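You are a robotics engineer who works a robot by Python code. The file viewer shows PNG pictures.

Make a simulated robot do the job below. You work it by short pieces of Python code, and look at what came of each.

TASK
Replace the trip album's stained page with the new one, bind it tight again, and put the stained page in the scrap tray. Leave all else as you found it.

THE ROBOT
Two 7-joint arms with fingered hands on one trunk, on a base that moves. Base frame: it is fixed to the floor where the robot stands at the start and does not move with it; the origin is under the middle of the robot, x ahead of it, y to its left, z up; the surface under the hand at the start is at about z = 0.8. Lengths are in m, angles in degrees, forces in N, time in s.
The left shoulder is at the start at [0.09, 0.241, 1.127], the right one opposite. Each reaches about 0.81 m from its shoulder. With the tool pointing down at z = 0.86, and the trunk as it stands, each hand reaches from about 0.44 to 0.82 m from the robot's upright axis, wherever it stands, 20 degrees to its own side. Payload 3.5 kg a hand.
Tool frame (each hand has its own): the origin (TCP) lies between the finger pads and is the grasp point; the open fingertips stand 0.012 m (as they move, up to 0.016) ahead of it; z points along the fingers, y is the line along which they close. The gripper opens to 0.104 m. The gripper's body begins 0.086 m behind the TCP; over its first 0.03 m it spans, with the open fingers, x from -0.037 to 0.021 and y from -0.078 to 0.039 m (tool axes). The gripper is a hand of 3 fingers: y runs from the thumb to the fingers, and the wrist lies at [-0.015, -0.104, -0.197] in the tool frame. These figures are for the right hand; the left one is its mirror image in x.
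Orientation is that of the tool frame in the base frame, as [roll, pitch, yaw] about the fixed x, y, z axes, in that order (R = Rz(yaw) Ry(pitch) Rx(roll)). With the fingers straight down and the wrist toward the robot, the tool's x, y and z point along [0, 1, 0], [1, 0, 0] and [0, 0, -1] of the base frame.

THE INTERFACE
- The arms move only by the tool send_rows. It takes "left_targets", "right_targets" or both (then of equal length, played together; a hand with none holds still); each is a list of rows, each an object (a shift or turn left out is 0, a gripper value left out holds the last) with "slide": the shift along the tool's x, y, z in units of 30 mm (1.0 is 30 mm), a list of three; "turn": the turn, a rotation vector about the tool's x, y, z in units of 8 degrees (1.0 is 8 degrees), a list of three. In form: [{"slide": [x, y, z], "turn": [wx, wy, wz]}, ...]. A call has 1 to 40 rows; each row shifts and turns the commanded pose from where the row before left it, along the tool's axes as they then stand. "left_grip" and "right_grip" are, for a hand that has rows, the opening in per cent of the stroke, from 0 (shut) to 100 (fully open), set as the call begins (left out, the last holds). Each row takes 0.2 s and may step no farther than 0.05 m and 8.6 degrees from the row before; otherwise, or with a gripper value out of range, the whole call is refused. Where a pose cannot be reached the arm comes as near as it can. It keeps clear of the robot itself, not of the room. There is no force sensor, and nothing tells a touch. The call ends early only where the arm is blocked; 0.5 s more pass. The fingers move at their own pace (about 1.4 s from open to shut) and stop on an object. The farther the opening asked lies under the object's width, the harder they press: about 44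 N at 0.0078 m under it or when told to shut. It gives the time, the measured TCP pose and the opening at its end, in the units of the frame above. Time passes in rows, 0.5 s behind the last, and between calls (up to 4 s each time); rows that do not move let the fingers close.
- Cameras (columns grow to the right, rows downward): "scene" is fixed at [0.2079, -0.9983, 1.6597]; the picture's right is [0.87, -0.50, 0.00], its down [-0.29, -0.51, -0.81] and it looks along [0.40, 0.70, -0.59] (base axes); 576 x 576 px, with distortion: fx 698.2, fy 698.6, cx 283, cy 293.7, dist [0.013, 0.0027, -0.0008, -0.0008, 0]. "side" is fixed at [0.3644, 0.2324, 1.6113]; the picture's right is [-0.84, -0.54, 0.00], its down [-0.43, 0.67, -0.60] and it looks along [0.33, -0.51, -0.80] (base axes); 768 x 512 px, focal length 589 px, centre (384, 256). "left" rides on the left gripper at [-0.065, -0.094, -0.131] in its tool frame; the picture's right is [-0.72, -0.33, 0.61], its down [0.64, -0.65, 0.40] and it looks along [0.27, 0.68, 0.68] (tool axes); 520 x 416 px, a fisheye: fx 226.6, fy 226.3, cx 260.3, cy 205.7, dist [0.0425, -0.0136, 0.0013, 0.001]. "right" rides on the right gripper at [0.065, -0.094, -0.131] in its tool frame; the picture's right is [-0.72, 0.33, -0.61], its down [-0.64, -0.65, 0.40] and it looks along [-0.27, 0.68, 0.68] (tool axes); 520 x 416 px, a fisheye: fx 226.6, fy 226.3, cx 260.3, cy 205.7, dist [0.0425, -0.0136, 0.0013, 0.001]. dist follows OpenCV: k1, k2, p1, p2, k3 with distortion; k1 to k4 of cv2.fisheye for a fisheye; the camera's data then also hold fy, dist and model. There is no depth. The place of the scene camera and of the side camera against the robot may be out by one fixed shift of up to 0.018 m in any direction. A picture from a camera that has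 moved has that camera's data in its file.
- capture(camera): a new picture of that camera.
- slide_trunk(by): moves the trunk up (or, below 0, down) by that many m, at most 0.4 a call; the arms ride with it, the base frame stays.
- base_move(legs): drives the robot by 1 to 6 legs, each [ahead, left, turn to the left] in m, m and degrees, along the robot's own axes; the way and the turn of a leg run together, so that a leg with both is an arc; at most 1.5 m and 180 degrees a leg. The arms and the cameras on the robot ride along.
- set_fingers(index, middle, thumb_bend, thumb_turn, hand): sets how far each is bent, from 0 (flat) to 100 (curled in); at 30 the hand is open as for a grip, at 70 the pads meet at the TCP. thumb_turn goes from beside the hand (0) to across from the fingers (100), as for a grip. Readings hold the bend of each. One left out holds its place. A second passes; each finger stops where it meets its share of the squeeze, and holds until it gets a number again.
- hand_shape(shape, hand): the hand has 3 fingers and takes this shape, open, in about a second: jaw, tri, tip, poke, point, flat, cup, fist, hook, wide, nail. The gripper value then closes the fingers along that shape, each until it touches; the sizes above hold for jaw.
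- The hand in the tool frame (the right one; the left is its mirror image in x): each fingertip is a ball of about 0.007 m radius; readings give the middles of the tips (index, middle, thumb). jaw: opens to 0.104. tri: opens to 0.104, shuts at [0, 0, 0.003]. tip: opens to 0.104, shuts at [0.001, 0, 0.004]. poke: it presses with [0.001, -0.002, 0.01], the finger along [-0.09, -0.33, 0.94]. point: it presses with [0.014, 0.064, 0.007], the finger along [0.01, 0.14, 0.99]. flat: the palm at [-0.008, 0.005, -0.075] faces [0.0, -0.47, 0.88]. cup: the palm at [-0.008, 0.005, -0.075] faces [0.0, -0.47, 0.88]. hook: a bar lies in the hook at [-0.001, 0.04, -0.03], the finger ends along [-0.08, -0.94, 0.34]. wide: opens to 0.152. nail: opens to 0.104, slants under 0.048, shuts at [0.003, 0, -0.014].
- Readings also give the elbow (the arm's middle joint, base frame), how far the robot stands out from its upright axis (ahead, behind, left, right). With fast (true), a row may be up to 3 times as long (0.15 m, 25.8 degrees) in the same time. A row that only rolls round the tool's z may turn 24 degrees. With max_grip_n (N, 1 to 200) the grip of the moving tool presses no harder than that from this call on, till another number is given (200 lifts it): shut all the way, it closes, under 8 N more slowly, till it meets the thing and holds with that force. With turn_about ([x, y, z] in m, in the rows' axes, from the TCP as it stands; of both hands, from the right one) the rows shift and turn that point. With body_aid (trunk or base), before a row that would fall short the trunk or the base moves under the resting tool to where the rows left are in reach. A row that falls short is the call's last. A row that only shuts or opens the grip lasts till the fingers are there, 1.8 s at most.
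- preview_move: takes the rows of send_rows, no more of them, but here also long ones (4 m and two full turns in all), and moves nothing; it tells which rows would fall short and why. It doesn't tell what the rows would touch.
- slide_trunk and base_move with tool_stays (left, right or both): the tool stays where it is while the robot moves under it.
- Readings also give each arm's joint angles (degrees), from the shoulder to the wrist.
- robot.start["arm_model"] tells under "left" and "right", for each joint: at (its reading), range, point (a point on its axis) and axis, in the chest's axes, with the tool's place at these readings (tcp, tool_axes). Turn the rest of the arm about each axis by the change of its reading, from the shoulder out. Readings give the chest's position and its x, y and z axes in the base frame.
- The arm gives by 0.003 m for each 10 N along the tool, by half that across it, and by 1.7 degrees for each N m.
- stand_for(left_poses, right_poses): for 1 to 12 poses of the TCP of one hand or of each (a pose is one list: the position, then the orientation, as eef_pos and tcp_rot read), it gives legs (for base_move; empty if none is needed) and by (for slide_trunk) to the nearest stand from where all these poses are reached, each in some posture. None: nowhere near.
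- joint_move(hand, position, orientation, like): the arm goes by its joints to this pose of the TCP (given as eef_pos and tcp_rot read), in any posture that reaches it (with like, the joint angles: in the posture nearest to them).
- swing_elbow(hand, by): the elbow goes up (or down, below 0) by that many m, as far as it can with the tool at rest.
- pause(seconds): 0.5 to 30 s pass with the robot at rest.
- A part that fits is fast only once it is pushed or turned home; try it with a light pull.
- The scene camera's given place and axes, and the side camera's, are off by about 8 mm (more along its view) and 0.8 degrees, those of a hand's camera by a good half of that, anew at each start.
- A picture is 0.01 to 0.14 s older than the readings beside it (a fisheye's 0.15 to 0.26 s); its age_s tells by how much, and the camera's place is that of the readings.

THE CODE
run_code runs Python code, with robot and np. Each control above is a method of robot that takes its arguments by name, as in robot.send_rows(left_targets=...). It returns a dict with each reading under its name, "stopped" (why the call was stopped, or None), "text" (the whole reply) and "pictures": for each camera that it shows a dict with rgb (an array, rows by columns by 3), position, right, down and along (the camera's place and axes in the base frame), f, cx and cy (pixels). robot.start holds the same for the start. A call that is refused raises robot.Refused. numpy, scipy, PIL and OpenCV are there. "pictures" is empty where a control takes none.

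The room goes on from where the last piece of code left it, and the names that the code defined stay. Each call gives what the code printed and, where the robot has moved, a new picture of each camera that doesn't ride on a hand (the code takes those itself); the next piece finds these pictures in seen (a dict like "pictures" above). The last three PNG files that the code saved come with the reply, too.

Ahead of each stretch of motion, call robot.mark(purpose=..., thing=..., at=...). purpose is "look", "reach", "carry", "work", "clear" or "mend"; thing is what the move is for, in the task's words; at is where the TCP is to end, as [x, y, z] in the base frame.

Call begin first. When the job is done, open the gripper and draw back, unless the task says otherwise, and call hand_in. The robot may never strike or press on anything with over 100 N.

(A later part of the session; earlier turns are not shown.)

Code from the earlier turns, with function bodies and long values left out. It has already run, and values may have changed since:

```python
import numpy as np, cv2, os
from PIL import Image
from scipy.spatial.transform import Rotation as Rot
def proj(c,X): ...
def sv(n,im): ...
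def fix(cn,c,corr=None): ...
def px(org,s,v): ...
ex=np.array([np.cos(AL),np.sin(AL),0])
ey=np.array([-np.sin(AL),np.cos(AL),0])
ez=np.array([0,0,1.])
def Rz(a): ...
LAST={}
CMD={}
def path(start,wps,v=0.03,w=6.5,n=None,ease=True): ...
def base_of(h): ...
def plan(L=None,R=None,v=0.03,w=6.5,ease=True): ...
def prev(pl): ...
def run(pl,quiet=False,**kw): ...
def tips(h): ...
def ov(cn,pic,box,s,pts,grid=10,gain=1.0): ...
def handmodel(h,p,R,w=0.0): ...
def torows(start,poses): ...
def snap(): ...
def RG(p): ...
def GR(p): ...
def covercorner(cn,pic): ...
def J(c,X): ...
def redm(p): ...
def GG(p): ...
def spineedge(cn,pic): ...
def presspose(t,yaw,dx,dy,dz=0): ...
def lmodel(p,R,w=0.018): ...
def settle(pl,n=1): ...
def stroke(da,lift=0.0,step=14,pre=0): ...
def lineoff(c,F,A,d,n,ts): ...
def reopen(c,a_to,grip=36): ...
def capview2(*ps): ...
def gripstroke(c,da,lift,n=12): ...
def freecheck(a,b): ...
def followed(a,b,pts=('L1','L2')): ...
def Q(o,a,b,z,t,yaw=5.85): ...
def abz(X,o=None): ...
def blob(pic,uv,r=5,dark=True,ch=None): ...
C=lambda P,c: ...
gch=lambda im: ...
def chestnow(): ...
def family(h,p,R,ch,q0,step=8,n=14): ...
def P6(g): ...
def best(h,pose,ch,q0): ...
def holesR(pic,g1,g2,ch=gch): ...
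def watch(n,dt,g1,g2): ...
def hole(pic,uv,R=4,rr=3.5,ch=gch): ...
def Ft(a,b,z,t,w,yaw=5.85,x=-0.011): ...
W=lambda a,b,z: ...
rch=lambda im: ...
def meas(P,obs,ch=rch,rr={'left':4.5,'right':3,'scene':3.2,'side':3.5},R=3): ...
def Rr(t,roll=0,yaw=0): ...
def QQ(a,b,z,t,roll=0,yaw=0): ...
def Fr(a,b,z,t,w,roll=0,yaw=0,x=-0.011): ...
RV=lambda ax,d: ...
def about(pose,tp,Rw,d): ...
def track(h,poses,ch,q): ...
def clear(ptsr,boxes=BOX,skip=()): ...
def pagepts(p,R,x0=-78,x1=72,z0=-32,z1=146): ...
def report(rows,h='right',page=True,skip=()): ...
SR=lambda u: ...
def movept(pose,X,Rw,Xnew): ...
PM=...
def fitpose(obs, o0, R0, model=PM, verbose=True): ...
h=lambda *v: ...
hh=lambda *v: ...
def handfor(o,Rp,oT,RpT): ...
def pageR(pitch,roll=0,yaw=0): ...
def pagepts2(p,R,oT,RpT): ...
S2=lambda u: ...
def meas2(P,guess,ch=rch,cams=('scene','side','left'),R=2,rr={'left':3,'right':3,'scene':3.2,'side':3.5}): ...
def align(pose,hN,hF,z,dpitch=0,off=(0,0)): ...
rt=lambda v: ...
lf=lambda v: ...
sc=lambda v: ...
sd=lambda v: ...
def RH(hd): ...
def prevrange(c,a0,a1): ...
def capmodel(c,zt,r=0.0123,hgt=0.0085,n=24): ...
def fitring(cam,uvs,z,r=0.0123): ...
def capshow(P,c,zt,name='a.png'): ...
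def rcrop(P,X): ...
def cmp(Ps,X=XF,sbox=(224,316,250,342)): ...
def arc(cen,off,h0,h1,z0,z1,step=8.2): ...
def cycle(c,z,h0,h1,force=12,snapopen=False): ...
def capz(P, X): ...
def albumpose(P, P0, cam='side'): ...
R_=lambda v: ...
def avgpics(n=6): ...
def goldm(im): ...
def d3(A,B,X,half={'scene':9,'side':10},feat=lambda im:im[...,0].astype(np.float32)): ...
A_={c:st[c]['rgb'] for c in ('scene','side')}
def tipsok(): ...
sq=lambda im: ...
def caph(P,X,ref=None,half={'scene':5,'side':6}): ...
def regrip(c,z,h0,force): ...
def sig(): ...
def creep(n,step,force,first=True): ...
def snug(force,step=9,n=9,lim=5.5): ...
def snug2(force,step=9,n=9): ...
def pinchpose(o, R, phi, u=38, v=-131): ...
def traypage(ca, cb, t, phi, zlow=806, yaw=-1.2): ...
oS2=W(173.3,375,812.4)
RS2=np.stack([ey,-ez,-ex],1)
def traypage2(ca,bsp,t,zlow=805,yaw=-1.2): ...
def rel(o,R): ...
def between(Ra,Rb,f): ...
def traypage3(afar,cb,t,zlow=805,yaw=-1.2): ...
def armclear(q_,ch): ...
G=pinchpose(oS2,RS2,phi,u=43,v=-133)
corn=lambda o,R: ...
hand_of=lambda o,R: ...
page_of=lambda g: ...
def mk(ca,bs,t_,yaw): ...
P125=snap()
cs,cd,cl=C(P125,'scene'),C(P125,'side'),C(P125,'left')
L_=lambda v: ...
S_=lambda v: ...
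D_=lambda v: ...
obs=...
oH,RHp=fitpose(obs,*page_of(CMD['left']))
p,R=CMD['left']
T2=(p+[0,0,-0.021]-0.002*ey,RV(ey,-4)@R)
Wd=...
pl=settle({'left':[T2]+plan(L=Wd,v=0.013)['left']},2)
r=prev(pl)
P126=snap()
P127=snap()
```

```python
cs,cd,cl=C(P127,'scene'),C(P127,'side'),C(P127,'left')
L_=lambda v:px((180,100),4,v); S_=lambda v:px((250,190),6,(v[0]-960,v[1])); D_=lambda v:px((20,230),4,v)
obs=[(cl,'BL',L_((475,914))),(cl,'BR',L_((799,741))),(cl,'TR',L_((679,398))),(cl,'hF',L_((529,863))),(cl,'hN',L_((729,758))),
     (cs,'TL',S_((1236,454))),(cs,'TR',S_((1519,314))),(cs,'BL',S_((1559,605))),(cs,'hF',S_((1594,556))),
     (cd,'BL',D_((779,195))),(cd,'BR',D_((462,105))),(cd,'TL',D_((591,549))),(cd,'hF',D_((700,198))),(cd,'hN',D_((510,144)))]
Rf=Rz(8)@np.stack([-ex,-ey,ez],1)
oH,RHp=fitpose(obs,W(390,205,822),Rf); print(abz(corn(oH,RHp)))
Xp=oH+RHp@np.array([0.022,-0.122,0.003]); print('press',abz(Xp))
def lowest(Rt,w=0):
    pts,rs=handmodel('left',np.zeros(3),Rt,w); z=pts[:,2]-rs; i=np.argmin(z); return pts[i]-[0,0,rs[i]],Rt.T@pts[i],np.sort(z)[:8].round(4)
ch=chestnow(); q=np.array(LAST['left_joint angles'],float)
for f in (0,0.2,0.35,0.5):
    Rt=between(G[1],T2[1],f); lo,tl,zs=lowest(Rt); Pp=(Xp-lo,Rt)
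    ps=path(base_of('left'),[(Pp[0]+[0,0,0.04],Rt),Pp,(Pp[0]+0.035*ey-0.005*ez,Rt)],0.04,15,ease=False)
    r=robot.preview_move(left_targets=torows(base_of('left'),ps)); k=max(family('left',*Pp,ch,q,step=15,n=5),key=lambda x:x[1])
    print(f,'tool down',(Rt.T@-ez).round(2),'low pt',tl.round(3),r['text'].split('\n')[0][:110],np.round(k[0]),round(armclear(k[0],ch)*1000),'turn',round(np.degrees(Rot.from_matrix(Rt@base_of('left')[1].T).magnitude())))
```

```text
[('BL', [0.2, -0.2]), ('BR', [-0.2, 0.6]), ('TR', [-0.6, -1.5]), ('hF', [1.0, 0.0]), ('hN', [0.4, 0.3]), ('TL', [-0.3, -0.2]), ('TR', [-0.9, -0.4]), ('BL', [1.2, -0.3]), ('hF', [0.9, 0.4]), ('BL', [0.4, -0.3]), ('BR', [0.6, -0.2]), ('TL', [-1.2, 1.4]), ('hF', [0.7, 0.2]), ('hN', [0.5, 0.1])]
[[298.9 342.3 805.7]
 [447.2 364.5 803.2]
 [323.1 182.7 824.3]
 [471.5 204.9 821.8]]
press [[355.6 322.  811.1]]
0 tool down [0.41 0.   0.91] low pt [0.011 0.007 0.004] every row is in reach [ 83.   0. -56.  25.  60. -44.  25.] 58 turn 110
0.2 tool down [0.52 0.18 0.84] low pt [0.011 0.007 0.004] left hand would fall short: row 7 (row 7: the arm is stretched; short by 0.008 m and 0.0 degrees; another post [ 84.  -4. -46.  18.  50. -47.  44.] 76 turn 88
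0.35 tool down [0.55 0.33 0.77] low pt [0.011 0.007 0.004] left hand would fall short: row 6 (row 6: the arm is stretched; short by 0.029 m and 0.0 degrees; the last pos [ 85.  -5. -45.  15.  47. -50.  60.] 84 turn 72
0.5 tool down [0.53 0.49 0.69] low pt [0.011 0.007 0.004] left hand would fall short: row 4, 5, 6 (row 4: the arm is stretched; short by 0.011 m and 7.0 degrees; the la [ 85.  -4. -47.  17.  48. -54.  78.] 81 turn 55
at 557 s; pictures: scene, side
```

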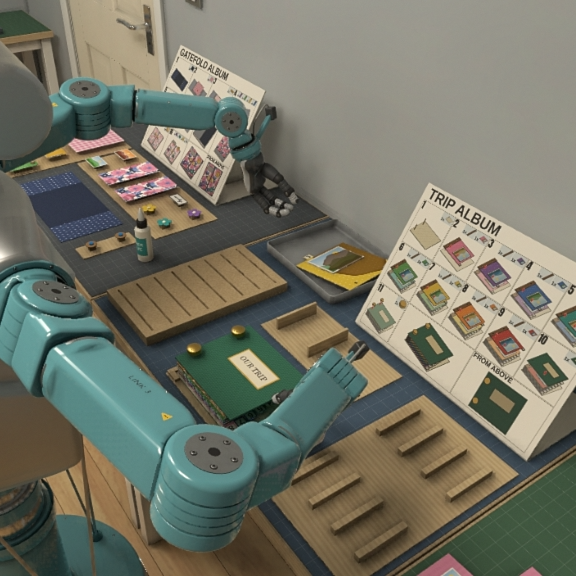

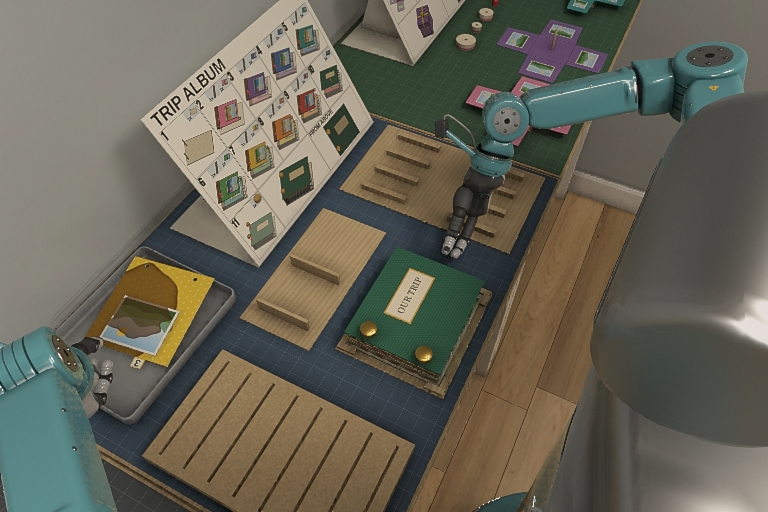

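```python
Xp=oH+RHp@np.array([0.034,-0.124,0.003]); print('press',abz(Xp))
cands={}
for ph,tl_ in ((24,0),(24,8),(15,5),(10,10),(32,0)):
    Rt=RV(ey,-tl_)@pinchpose(oS2,RS2,ph)[1]; lo,tl,zs=lowest(Rt); Pp=(Xp-lo,Rt); cands[(ph,tl_)]=Pp
    ps=path(base_of('left'),[(Pp[0]+[0,0,0.04],Rt),Pp,(Pp[0]+0.035*ey-0.005*ez,Rt)],0.04,15,ease=False)
    r=robot.preview_move(left_targets=torows(base_of('left'),ps))
    out=[]
    for PP in (Pp,(Pp[0]+0.03*ey-0.005*ez,Rt)):
        f=family('left',*PP,ch,np.array([83,0,-56,25,60,-44,25.]),step=18,n=5); out.append([round(armclear(q_,ch)*1000) for q_,m,e in f])
    print(ph,tl_,r['text'].split('\n')[0][:60],np.round(f[5][0]),out,tl.round(3))
```

```text
press [[343.4 322.2 811.1]]
24 0 every row is in reach [ 78.  10. -57.  41.  58. -47.  31.] [[64, 52, 42, 35, 33, 35, 42, 51, 61, 72, 82], [45, 32, 22, 16, 15, 20, 29, 40, 51, 61, 71]] [0.011 0.007 0.004]
24 8 every row is in reach [ 74.  15. -60.  53.  49. -40.  40.] [[58, 42, 25, 12, 5, 8, 19, 34, 49, 64, 79], [38, 21, 6, -5, -8, -2, 9, 24, 39, 53, 66]] [0.011 0.007 0.004]
15 5 every row is in reach [ 78.  11. -64.  49.  45. -47.  43.] [[74, 58, 45, 35, 31, 36, 46, 58, 73, 88, 102], [55, 38, 24, 15, 14, 20, 32, 47, 62, 76, 89]] [0.011 0.007 0.004]
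10 10 every row is in reach [ 79.  11. -67.  48.  38. -45.  47.] [[74, 59, 46, 36, 33, 37, 47, 60, 75, 90, 104], [55, 39, 25, 16, 14, 21, 32, 47, 62, 77, 91]] [-0.    -0.007  0.003]
32 0 every row is in reach [ 76.  11. -52.  40.  65. -44.  25.] [[50, 38, 28, 20, 17, 18, 24, 33, 44, 53, 62], [31, 20, 10, 3, 2, 6, 15, 24, 33, 43, 51]] [0.011 0.007 0.004]
at 557 s; pictures: scene, side
```

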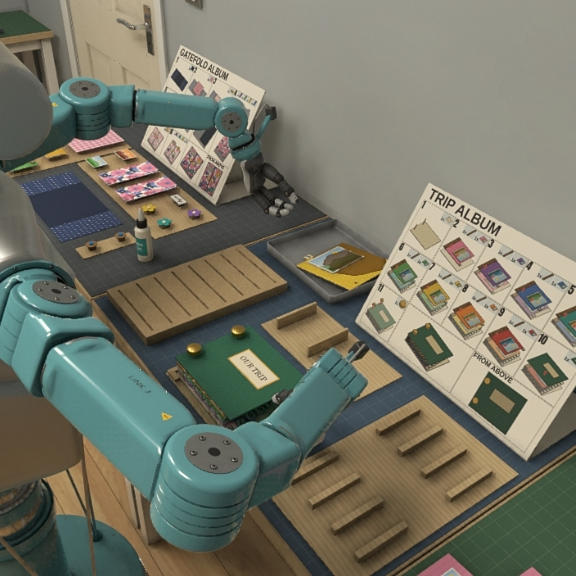

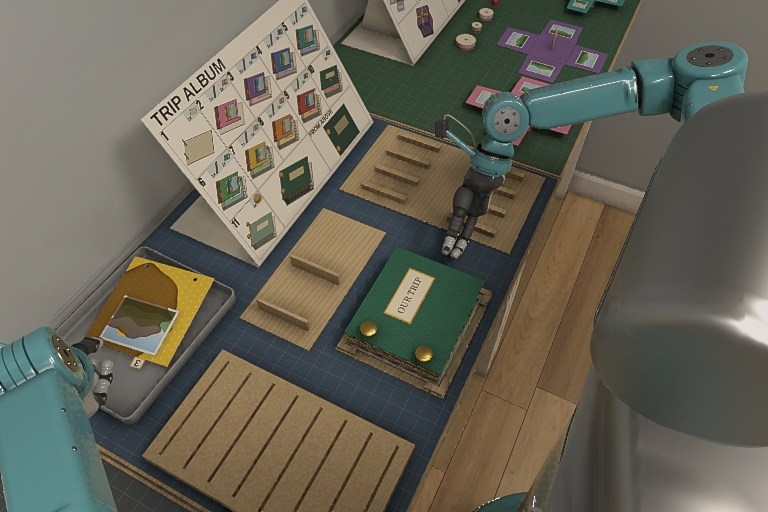

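```python
for ph,tl_ in ((14,0),(10,2),(6,3),(0,5)):
    Rt=RV(ey,-tl_)@pinchpose(oS2,RS2,ph)[1]; lo,tl,zs=lowest(Rt); Pp=(Xp-lo,Rt); cands[(ph,tl_)]=Pp
    ps=path(base_of('left'),[(Pp[0]+[-0.01,0.02,0.06],Rt),(Pp[0]+[0,0,0.015],Rt),(Pp[0]-[0,0,0.004],Rt),(Pp[0]+0.03*ey-0.006*ez,Rt)],0.04,15,ease=False)
    r=robot.preview_move(left_targets=torows(base_of('left'),ps))
    out=[]
    for PP in (Pp,(Pp[0]+0.025*ey-0.005*ez,Rt)):
        f=family('left',*PP,ch,np.array([83,0,-56,25,60,-44,25.]),step=18,n=5); out.append([round(armclear(q_,ch)*1000) for q_,m,e in f])
    print(ph,tl_,r['text'].split('\n')[0][:90],np.round(f[5][0]),np.round(f[9][0]),out,tl.round(3))
print(LAST['left_elbow'],armclear(np.array(LAST['left_joint angles']),ch))
```

```text
14 0 every row is in reach [ 82.   6. -63.  38.  50. -50.  36.] [  98.    6. -115.   38.   94.  -34.   44.] [[83, 72, 63, 58, 56, 59, 65, 74, 84, 94, 103], [65, 54, 45, 40, 39, 43, 51, 61, 72, 83, 94]] [0.011 0.007 0.004]
10 2 every row is in reach [ 82.   6. -66.  41.  46. -51.  40.] [  99.    5. -118.   41.   87.  -34.   52.] [[86, 74, 64, 58, 56, 59, 67, 77, 89, 100, 111], [69, 57, 46, 39, 38, 43, 53, 64, 77, 90, 102]] [0.011 0.007 0.004]
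6 3 every row is in reach [ 82.   5. -69.  42.  42. -52.  43.] [ 100.    4. -121.   42.   83.  -35.   55.] [[92, 80, 70, 64, 62, 65, 73, 83, 95, 107, 119], [75, 62, 51, 44, 43, 48, 58, 70, 83, 96, 109]] [0.011 0.007 0.004]
0 5 every row is in reach [ 84.   1. -71.  33.  39. -51.  41.] [  99.   -1. -123.   33.   83.  -37.   52.] [[103, 97, 92, 89, 89, 90, 94, 100, 106, 114, 121], [83, 74, 66, 62, 62, 65, 72, 81, 91, 101, 110]] [-0.    -0.007  0.003]
[0.4892, 0.3024, 1.1432] 0.1378108518052078
at 557 s; pictures: scene, side
```

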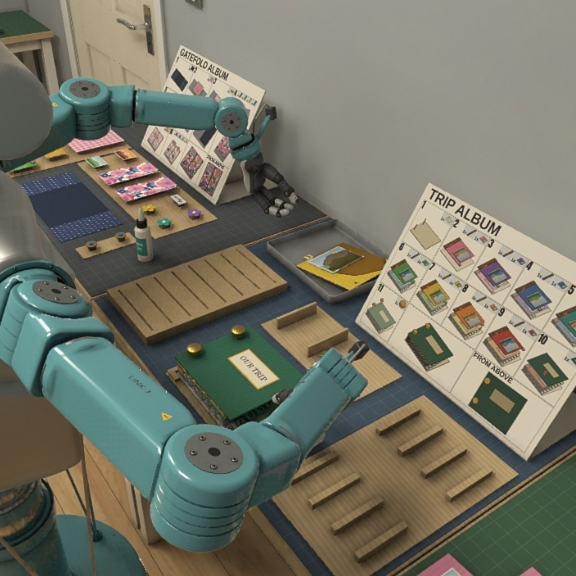

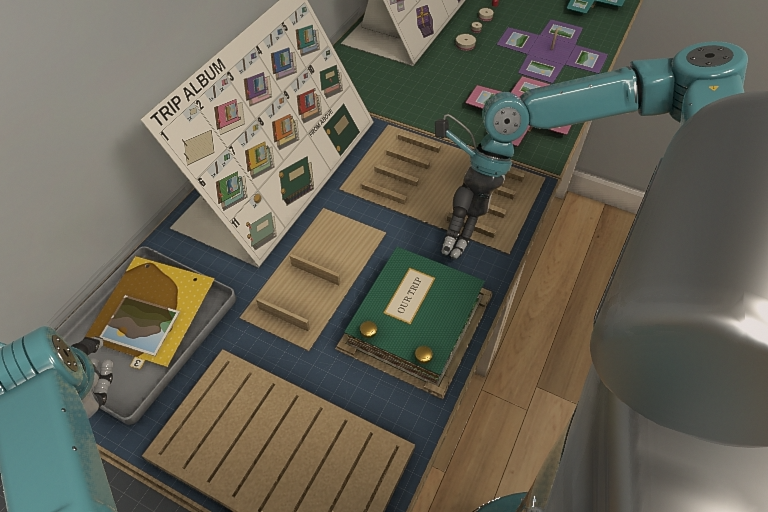

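```python
Pp=cands[(6,3)]; Pp=(Pp[0]-0.003*ex,Pp[1]); p,R=CMD['left']
wp=[(W(322,372,912),between(R,Pp[1],0.5)),(Pp[0]+[-0.003,0.008,0.045],between(R,Pp[1],0.93)),(Pp[0]+[0,0,0.010],Pp[1])]
pl=settle(plan(L=wp,v=0.02,w=8),1); r=prev(pl); assert 'every row' in r['text']
robot.mark(purpose="mend",thing="the stained page, slid off the scrap tray's rim",at=(Pp[0]+0.026*ey-0.005*ez).tolist())
run(pl,left_grip=0,max_grip_n=10)
print(LAST['left_elbow'],armclear(np.array(LAST['left_joint angles']),chestnow()),abz(tips('left')))
P128=snap()
sv('a.png',np.hstack([ov('left',P128['left'],(180,100,420,340),4,[],gain=1.3),ov('scene',P128['scene'],(250,170,410,330),6,[Xp])]))
```

```text
19 rows: every row is in reach
left fingertips at the last pose, as now bent (base frame): [[0.896, 0.047, 0.83], [0.895, 0.064, 0.828], [0.863, 0.05, 0.829]]
left pos [0.8793 0.0519 0.8324] err mm [ 1.2 -1.  -1. ] deg [ 0.1  0.1 -0.3] w 0.0 bend [70.0, 71.0, 70.0, 100.0] q [  99    1 -115   39   80  -39   54]
[0.5193, 0.1856, 1.0952] 0.10834370899811208 [[337.4 304.7 828.8]
 [335.7 321.3 828.6]
 [330.4 310.7 830.5]]
left cam-cmd mm [ 2.1  0.3 -2. ] [-0.04  0.18 -0.29] | right cam-cmd mm [ 1.2 -0.5 -2.3] [-0.03  0.2   0.32] |
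at 561 s; pictures: scene, side, a.png
```

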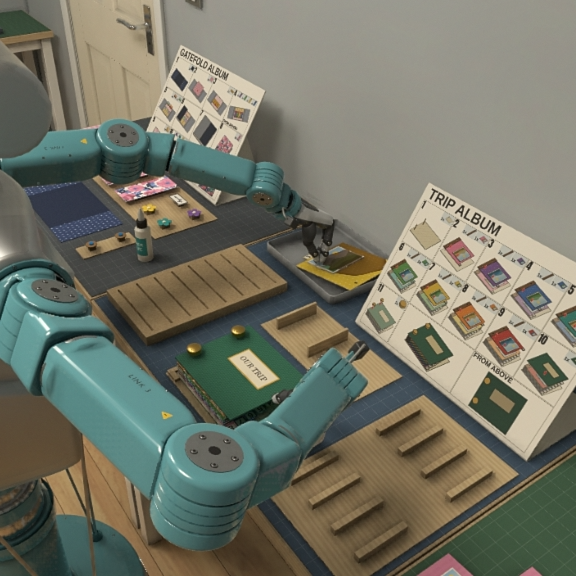

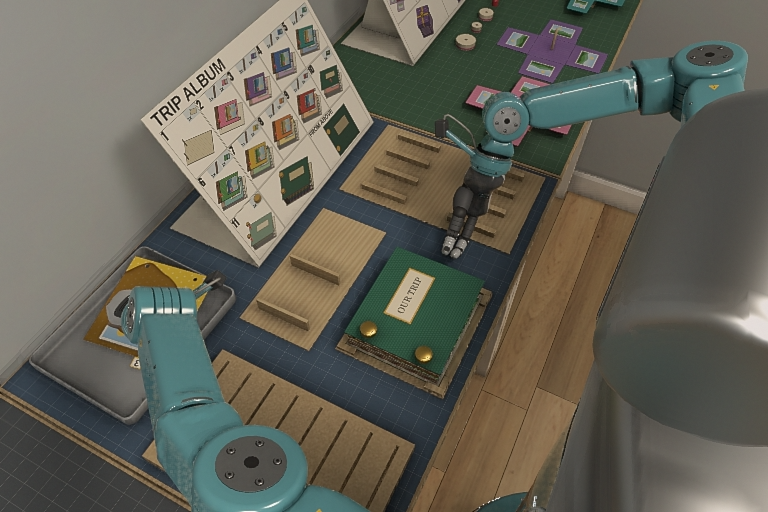

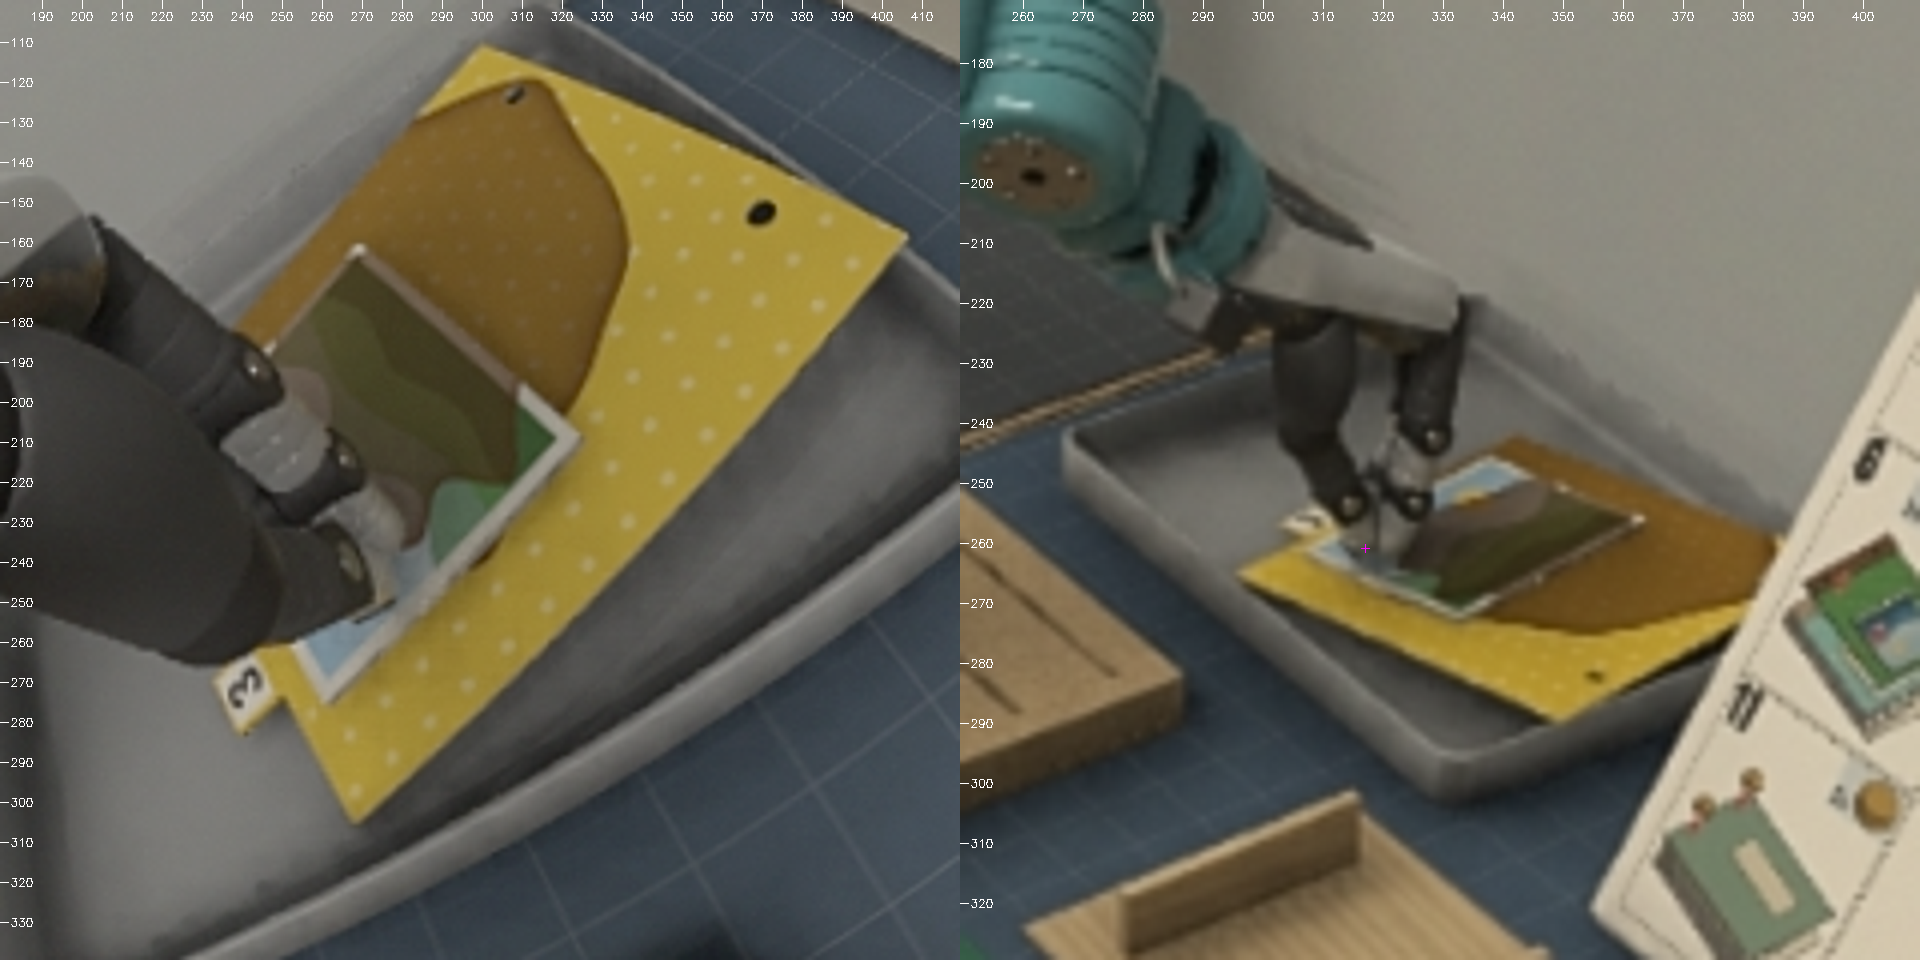

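```python
rows=[(Pp[0]+db/1000*ey+da/1000*ex+dz/1000*ez,Pp[1]) for db,da,dz in ((0,0,6),(0,0,2.5),(0,0,-0.3),(3,0.3,-0.8),(7,0.7,-1.6),(11,1.1,-3),(15,1.5,-4.5),(19.5,2,-5),(24,2.4,-5),(26,2.6,-4.6),(26.5,2.6,2),(27,1,14),(28,-2,28),(28,-2,28))]
pl={'left':rows}; r=prev(pl); assert 'every row' in r['text']
run(pl)
P129=snap()
sv('a.png',np.hstack([ov('left',P129['left'],(180,100,420,340),4,[],gain=1.3),ov('scene',P129['scene'],(250,170,410,330),6,[])]))
```

```text
14 rows: every row is in reach
left fingertips at the last pose, as now bent (base frame): [[0.879, 0.074, 0.847], [0.876, 0.09, 0.846], [0.872, 0.079, 0.848]]
left pos [0.8748 0.08   0.8509] err mm [ 1.5 -0.5 -0.5] deg [-0.   0.1 -0.3] w 0.0 bend [70.0, 71.0, 70.0, 100.0] q [ 104    7 -117   48   80  -39   57]
left cam-cmd mm [ 2.6 -0.5 -0.1] [-0.03  0.19 -0.2 ] | right cam-cmd mm [ 1.2 -0.7 -2.2] [-0.01  0.18  0.31] |
at 564 s; pictures: scene, side, a.png
```

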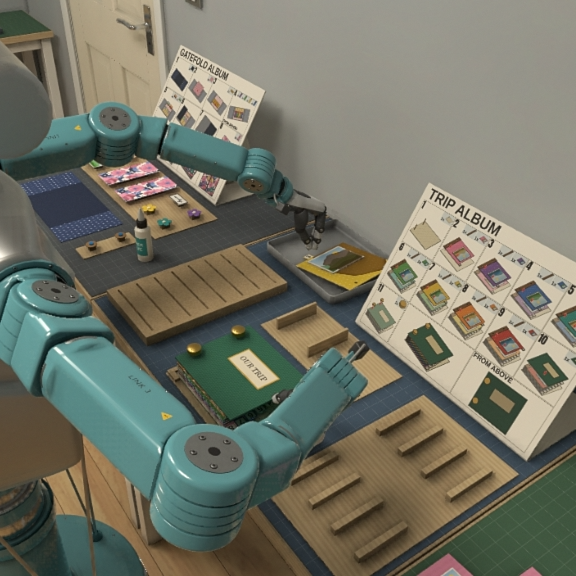

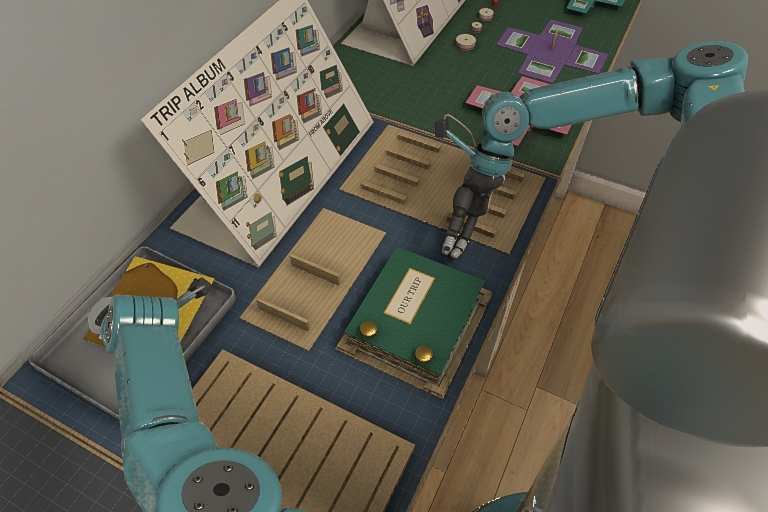

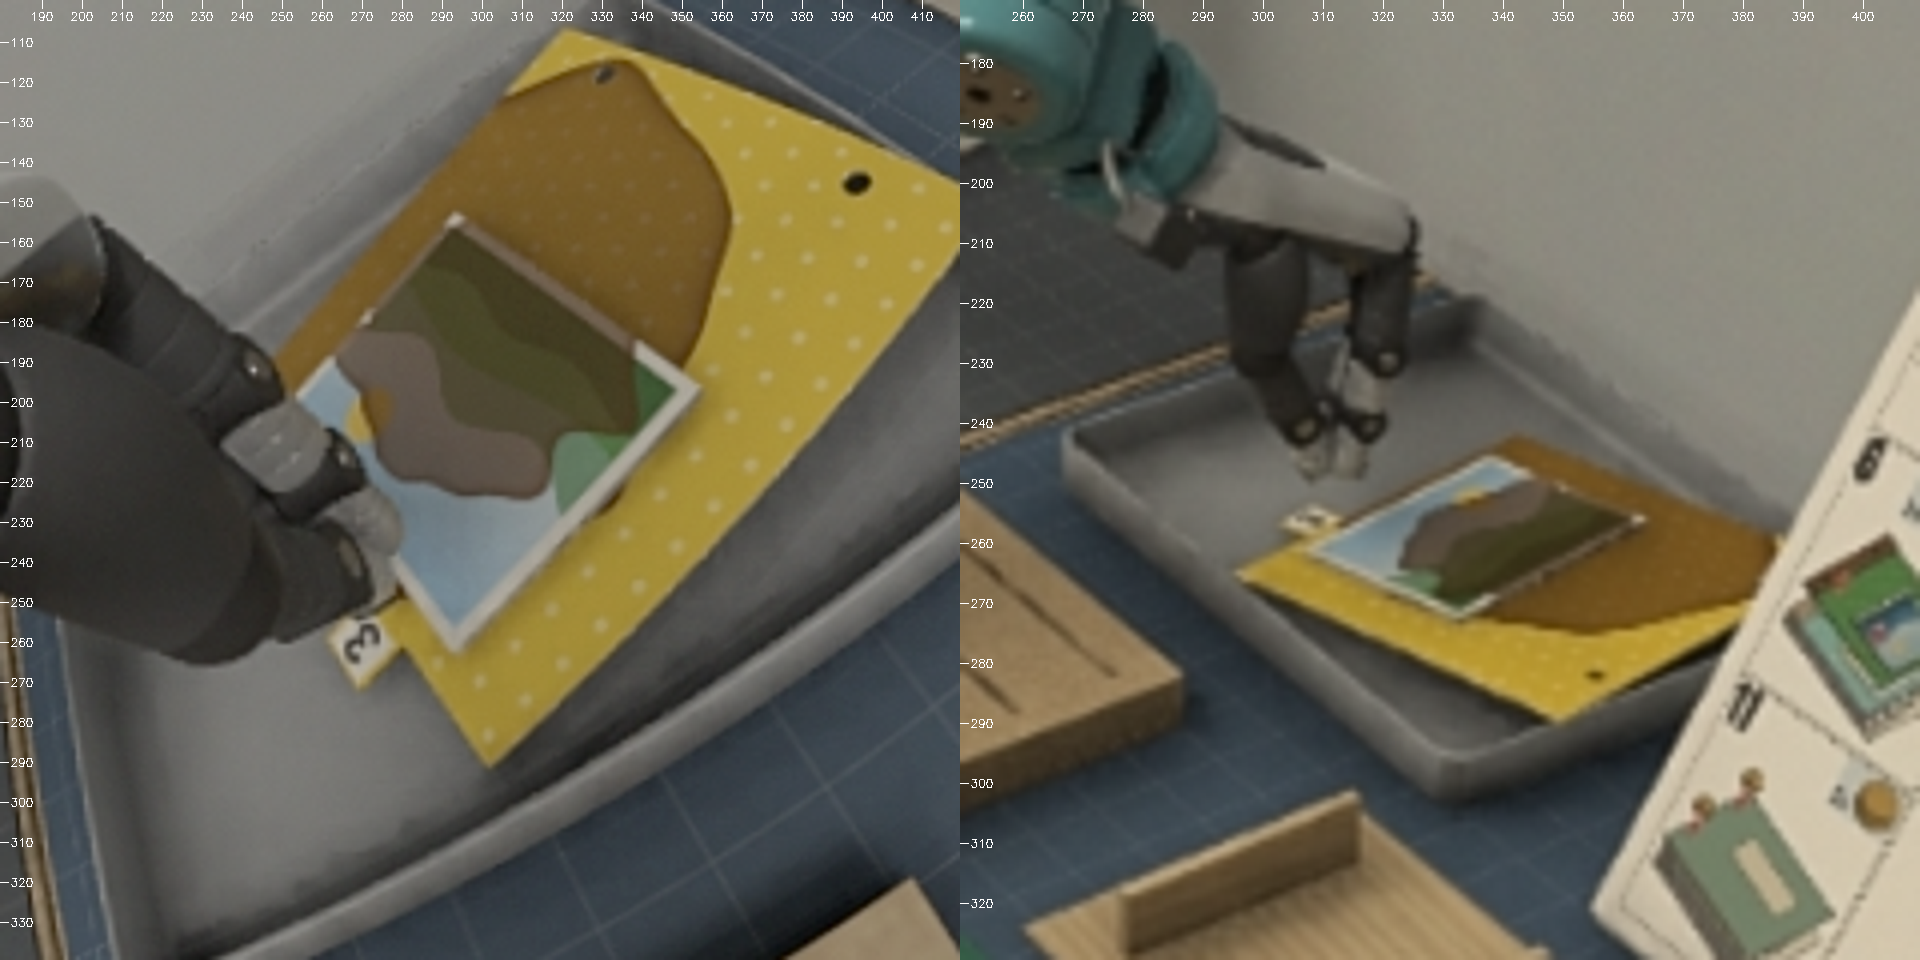

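```python
cs,cd,cl=C(P129,'scene'),C(P129,'side'),C(P129,'left')
sv('b.png',ov('side',P129['side'],(20,230,260,440),4,[]))
L_=lambda v:px((180,100),4,v); S_=lambda v:px((250,170),6,(v[0]-960,v[1]))
obs=[(cl,'TL',L_((490,770))),(cl,'BR',L_((565,28))),(cl,'hF',L_((857,183))),(cl,'hN',L_((604,75))),(cl,'pBL',L_((703,388))),(cl,'pBR',L_((457,211))),(cl,'pTL',L_((456,655))),
     (cs,'TL',S_((1235,574))),(cs,'TR',S_((1518,433))),(cs,'BL',S_((1559,724))),(cs,'hF',S_((1594,675))),(cs,'pBL',S_((1462,620))),(cs,'pBR',S_((1646,519)))]
oH2,RH2=fitpose(obs,oH,RHp); print(abz(corn(oH2,RH2)))
for X in (W(283,190,823),W(283,430,823)):
    print('tray shift',d3(A_,{c:P129[c]['rgb'] for c in('scene','side')},X,half={'scene':7,'side':8},feat=sq)[:2])
Rt=pinchpose(oS2,RS2,14)[1]; tm=np.array(LAST['left_fingertips'][1]); print(LAST['left_fingertips'])
def PG(u,v,n): return (oH2+RH2@np.array([u,v,n+7])/1000-Rt@tm-0.0015*ex+0.0005*ez,Rt)
for v in (-48,-60,-78):
    g_=PG(28,v,0); print(abz(g_[0]),[((g_[0]+Rt@np.array(t)-oH2)@RH2*1000).round(1).tolist() for t in LAST['left_fingertips']])
wp=[(W(336,290,858),between(CMD['left'][1],Rt,0.7)),PG(28,-47,10),PG(28,-48,0.2)]
pl=plan(L=wp,v=0.012); push=[PG(28,v,n) for v,n in ((-52,0),(-57,0),(-62,0),(-67,0),(-72,0),(-77,0),(-80,0),(-80,6),(-84,20),(-84,20))]
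allp={'left':pl['left']+push}; r=prev(allp)
```

```text
[('TL', [0.3, -2.1]), ('BR', [2.0, -0.3]), ('hF', [0.2, 0.1]), ('hN', [1.8, -0.1]), ('pBL', [-1.8, 4.6]), ('pBR', [-1.9, 3.0]), ('pTL', [2.0, -0.7]), ('TL', [-0.0, -0.2]), ('TR', [-0.6, -0.5]), ('BL', [1.1, -0.8]), ('hF', [0.9, -0.0]), ('pBL', [-2.5, -0.8]), ('pBR', [-0.8, -1.5])]
[[300.  343.3 804.8]
 [448.3 365.4 803. ]
 [323.9 183.9 824.9]
 [472.3 205.9 823. ]]
tray shift (array([-0.83,  1.97, -0.04,  0.01]), array([-0.12, -0.54, -2.74]))
tray shift (array([-0.01, -0.02, -0.71, -5.04]), array([ 0.98, -4.11,  4.65]))
[[-0.006, 0.004, 0.0039], [0.0111, 0.0012, 0.0027], [0.0003, -0.0039, 0.0017]]
[[358.9 239.9 829.7]] [[29.2, -30.8, 8.3], [29.5, -48.2, 7.5], [36.1, -38.4, 9.8]]
[[357.1 251.7 828.2]] [[29.2, -42.8, 8.3], [29.5, -60.2, 7.5], [36.1, -50.4, 9.8]]
[[354.5 269.4 826. ]] [[29.2, -60.8, 8.3], [29.5, -78.2, 7.5], [36.1, -68.4, 9.8]]
22 rows: left hand would fall short: row 7, 8, 9, 10 (row 7: the arm is stretched; short by 0.008 m and 0.0 degrees; the last pose is in reach with the trunk moved by -0.15 m; with body_aid the robot looks for a place from which the rows are in reach)
left fingertips at the last pose, as now bent (base frame): [[0.908, 0.014, 0.842], [0.904, 0.03, 0.839], [0.9, 0.019, 0.842]]
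at 564 s; pictures: scene, side, b.png
```

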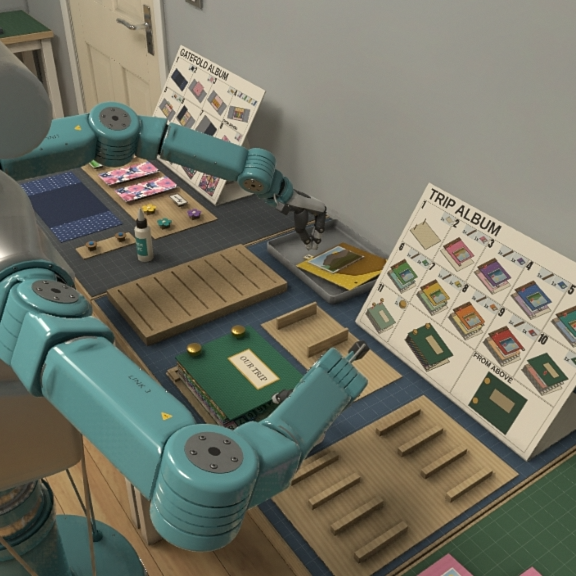

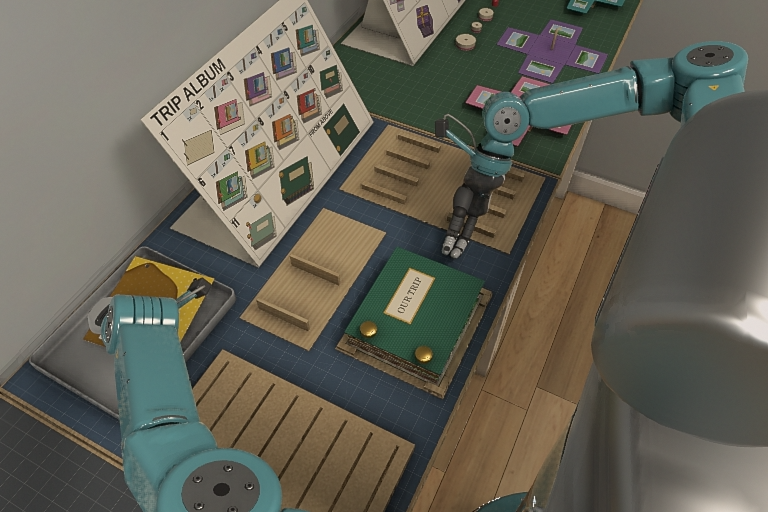

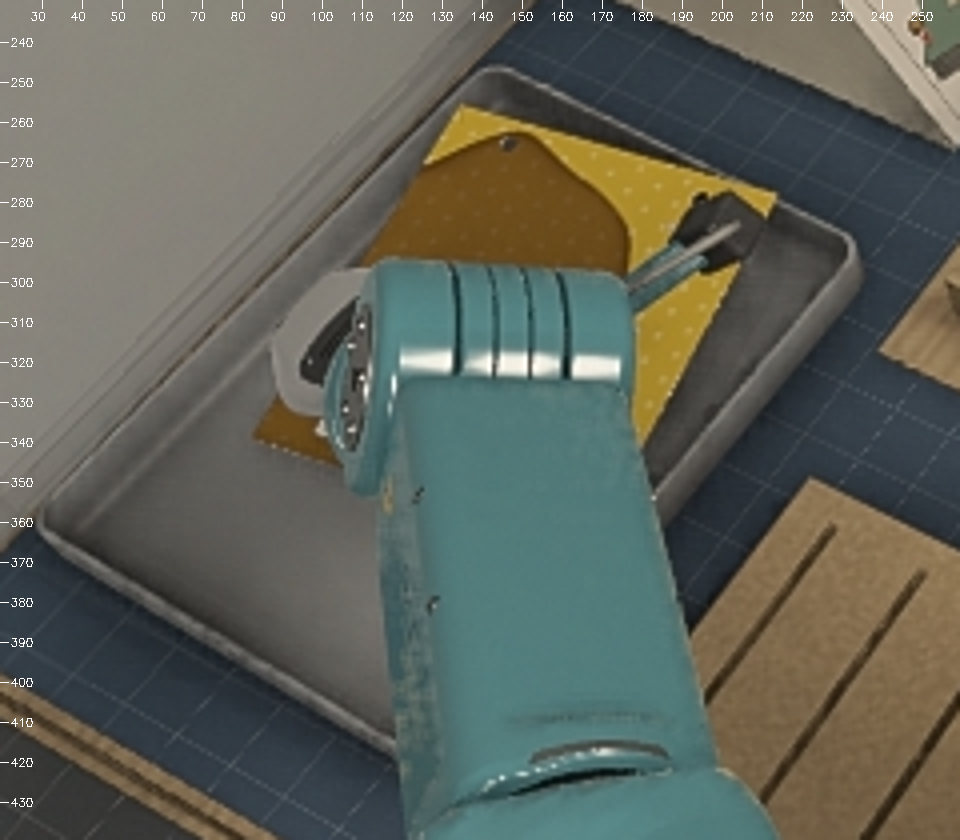

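```python
print(tm, oH2, RH2, Rt, CMD['left'])
print(abz(CMD['left'][0]))
```

```text
[0.0111 0.0012 0.0027] [ 0.9518 -0.0456  0.8225] [[-0.9689  0.2466 -0.0185]
 [-0.247  -0.9613  0.1225]
 [ 0.0125  0.1232  0.9923]] [[-0.0989  0.9948  0.0247]
 [ 0.9652  0.1019 -0.2407]
 [-0.2419  0.     -0.9703]] (array([0.8733, 0.0805, 0.8514]), array([[-0.0959,  0.9934,  0.0624],
       [ 0.9899,  0.1018, -0.0987],
       [-0.1044,  0.0523, -0.9932]]))
[[331.2 339.7 851.4]]
at 564 s; pictures: none, as the robot has not moved
```

```python
P130=snap()
cs=corn(oH2,RH2)
for cn in ('side','scene'):
    c=fix(cn,P130[cn]); p=proj(c,cs); print(cn,p.round(0))
sv(P130['left']['rgb'],'l.png') if False else None
Image.fromarray(P130['left']['rgb']).resize((1040,832),Image.BICUBIC).save('l.png')
Image.fromarray(P130['side']['rgb']).save('s.png')
Image.fromarray(P130['scene']['rgb']).save('sc.png')
```

```text
left cam-cmd mm [ 2.6 -0.5 -0.1] [-0.03  0.19 -0.2 ] | right cam-cmd mm [ 1.2 -0.7 -2.2] [-0.01  0.18  0.31] | 
side [[165. 369.]
 [ 81. 341.]
 [214. 278.]
 [135. 255.]]
scene [[295. 265.]
 [342. 241.]
 [350. 289.]
 [397. 263.]]
at 564 s; pictures: l.png, s.png, sc.png
```

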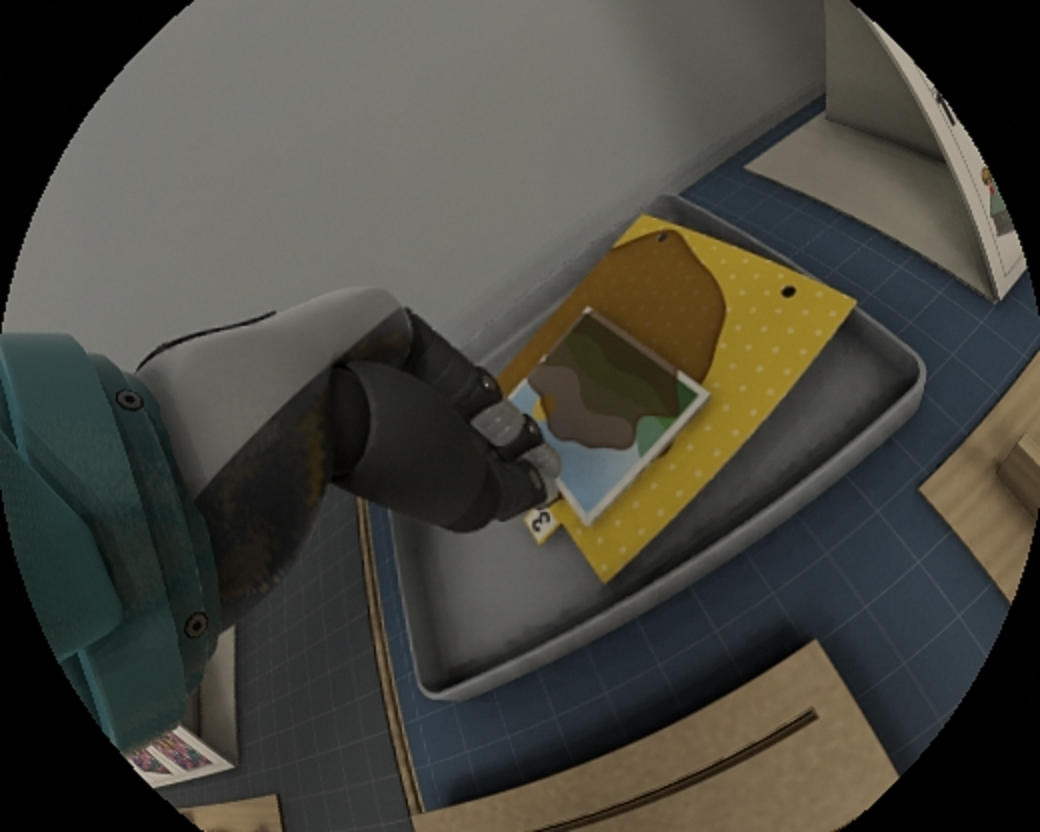

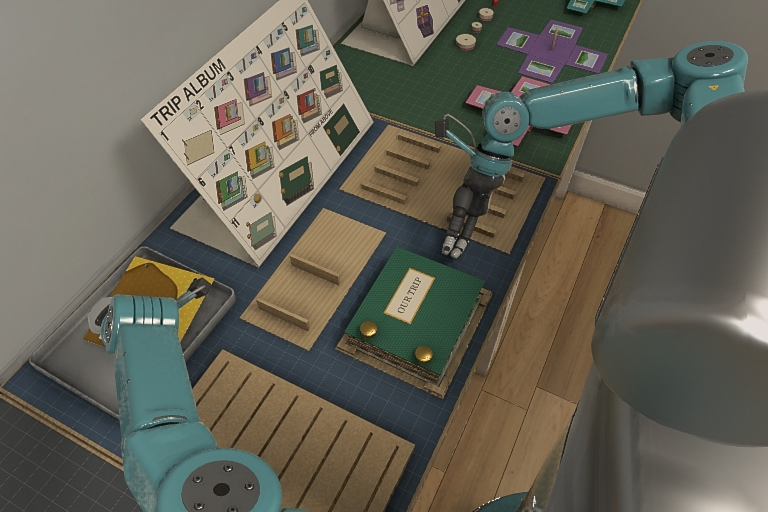

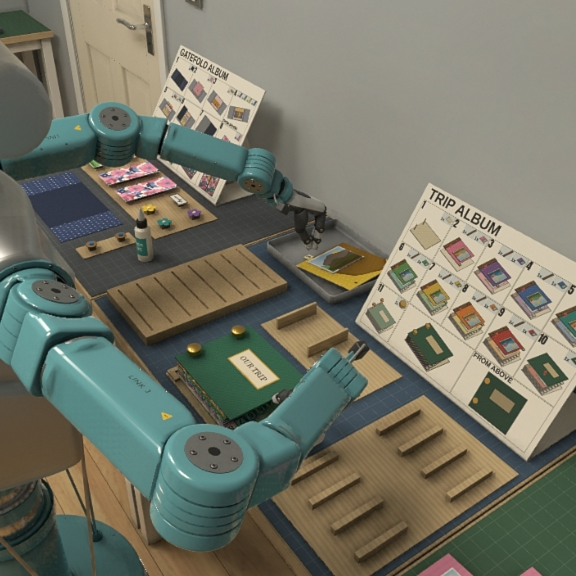

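```python
print(PM)
Rt0=pinchpose(oS2,RS2,14)[1]
print(np.round(LAST['left_joint angles']), LAST['left_elbow'] if 'left_elbow' in LAST else [k for k in LAST])
for tilt in (0,-6,-10,-14):
  for u in (28,42):
    Rt=RV(ey,tilt)@Rt0
    lo=lowest(Rt)
    wp=[(W(336,290,858),between(CMD['left'][1],Rt,0.7)),PG(u,-47,10),PG(u,-48,0.2),PG(u,-80,0.2)]
    pl=plan(L=wp,v=0.02)
    print(tilt,u,abz(wp[2][0]),'z',Rt[:,2].round(2),'low',lo[1].round(4),lo[2][:4]); r=prev(pl)
```

```text
{'BL': (75, 11.5, 0), 'BR': (-75, 11.5, 0), 'TL': (75, -151, 0), 'TR': (-75, -151, 0), 'hF': (45, 0, 0), 'hN': (-45, 0, 0), 'pTL': (52, -140.4, 3), 'pBL': (52, -66, 3), 'pBR': (-52, -66, 3), 'pTR': (-52, -140.4, 3)}
[ 104.    7. -117.   48.   80.  -39.   57.] [0.512, 0.2199, 1.1193]
0 28 [[358.9 239.9 829.9]] z [ 0.02 -0.24 -0.97] low [0.011 0.007 0.004] [-0.014  -0.0119 -0.0109 -0.0099]
9 rows: left hand would fall short: row 4, 5, 6 (row 4: the arm is stretched; short by 0.005 m and 0.0 degrees; the last pose is in reach with the trunk moved by -0.15 m; with body_aid the robot looks for a place from which the rows are in reach)
left fingertips at the last pose, as now bent (base frame): [[0.91, 0.007, 0.823], [0.905, 0.024, 0.819], [0.901, 0.013, 0.823]]
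0 42 [[345.  237.9 830.1]] z [ 0.02 -0.24 -0.97] low [0.011 0.007 0.004] [-0.014  -0.0119 -0.0109 -0.0099]
9 rows: left hand would fall short: row 5, 6 (row 5: the arm is stretched; short by 0.021 m and 1.0 degrees; the last pose is in reach with the trunk moved by -0.1 m; with body_aid the robot looks for a place from which the rows are in reach)
left fingertips at the last pose, as now bent (base frame): [[0.896, 0.004, 0.823], [0.891, 0.02, 0.82], [0.887, 0.01, 0.823]]
-6 28 [[358.3 239.9 829.7]] z [ 0.13 -0.23 -0.96] low [0.011 0.007 0.004] [-0.0133 -0.0116 -0.0109 -0.0092]
9 rows: left hand would fall short: row 5, 6 (row 5: the arm is stretched; short by 0.008 m and 0.0 degrees; the last pose is in reach with the trunk moved by -0.1 m; with body_aid the robot looks for a place from which the rows are in reach)
left fingertips at the last pose, as now bent (base frame): [[0.909, 0.007, 0.823], [0.905, 0.024, 0.82], [0.901, 0.013, 0.823]]
-6 42 [[344.5 237.9 829.9]] z [ 0.13 -0.23 -0.96] low [0.011 0.007 0.004] [-0.0133 -0.0116 -0.0109 -0.0092]
9 rows: left hand would fall short: row 7 (row 7: the arm is stretched; short by 0.012 m and 0.0 degrees; another posture of the arm reaches the last pose; with body_aid the robot looks for a place from which the rows are in reach)
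left fingertips at the last pose, as now bent (base frame): [[0.896, 0.004, 0.823], [0.891, 0.021, 0.82], [0.887, 0.01, 0.823]]
-10 28 [[358.  239.9 829.6]] z [ 0.19 -0.22 -0.96] low [0.011 0.007 0.004] [-0.0127 -0.0121 -0.0102 -0.009 ]
9 rows: left hand would fall short: row 6 (row 6: the arm is stretched; short by 0.008 m and 1.0 degrees; another posture of the arm reaches the last pose; with body_aid the robot looks for a place from which the rows are in reach)
left fingertips at the last pose, as now bent (base frame): [[0.909, 0.007, 0.823], [0.905, 0.024, 0.819], [0.9, 0.013, 0.822]]
-10 42 [[344.1 237.9 829.8]] z [ 0.19 -0.22 -0.96] low [0.011 0.007 0.004] [-0.0127 -0.0121 -0.0102 -0.009 ]
9 rows: every row is in reach
left fingertips at the last pose, as now bent (base frame): [[0.895, 0.004, 0.823], [0.891, 0.02, 0.82], [0.887, 0.01, 0.822]]
-14 28 [[357.6 239.9 829.4]] z [ 0.26 -0.22 -0.94] low [-0.    -0.007  0.003] [-0.0125 -0.0122 -0.0096 -0.0095]
9 rows: every row is in reach
left fingertips at the last pose, as now bent (base frame): [[0.909, 0.007, 0.823], [0.905, 0.024, 0.819], [0.9, 0.013, 0.822]]
-14 42 [[343.8 237.9 829.6]] z [ 0.26 -0.22 -0.94] low [-0.    -0.007  0.003] [-0.0125 -0.0122 -0.0096 -0.0095]
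9 rows: every row is in reach
left fingertips at the last pose, as now bent (base frame): [[0.895, 0.004, 0.823], [0.891, 0.02, 0.82], [0.887, 0.009, 0.822]]
at 564 s; pictures: scene, side
```

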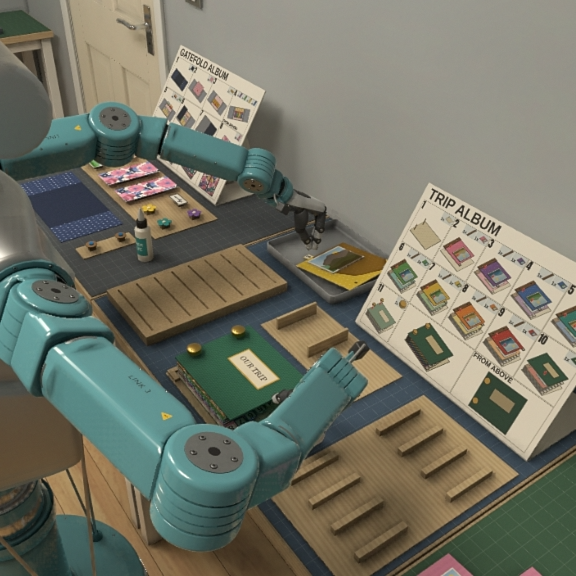

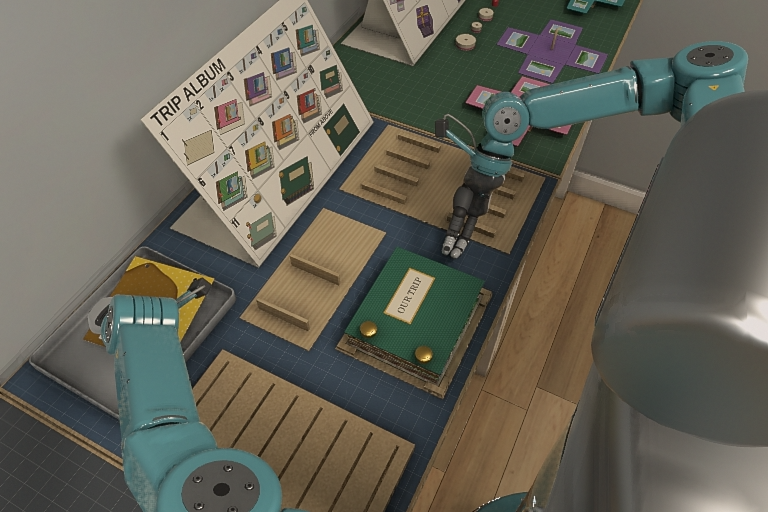

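```python
Rt=RV(ey,-12.5)@Rt0
wp=[(W(334,290,856),between(CMD['left'][1],Rt,0.7)),PG(40,-47,10),PG(40,-48,0.8)]
pl=settle(plan(L=wp,v=0.022),2)
r=prev(pl)
print([abz(p[0]).round(0)[0].tolist() for p in pl['left']])
ch=chestnow()
try:
    fam=family('left',wp[-1][0],wp[-1][1],ch)
    for q in fam[:20]: print(np.round(q), round(armclear(q,ch),3))
except Exception as e: print(e)
```

```text
8 rows: every row is in reach
left fingertips at the last pose, as now bent (base frame): [[0.905, -0.026, 0.828], [0.901, -0.01, 0.824], [0.896, -0.021, 0.827]]
[[331.0, 326.0, 854.0], [333.0, 302.0, 856.0], [336.0, 277.0, 855.0], [343.0, 249.0, 849.0], [346.0, 238.0, 840.0], [346.0, 238.0, 830.0], [346.0, 238.0, 830.0], [346.0, 238.0, 830.0]]
family() missing 1 required positional argument: 'q0'
at 564 s; pictures: scene, side
```

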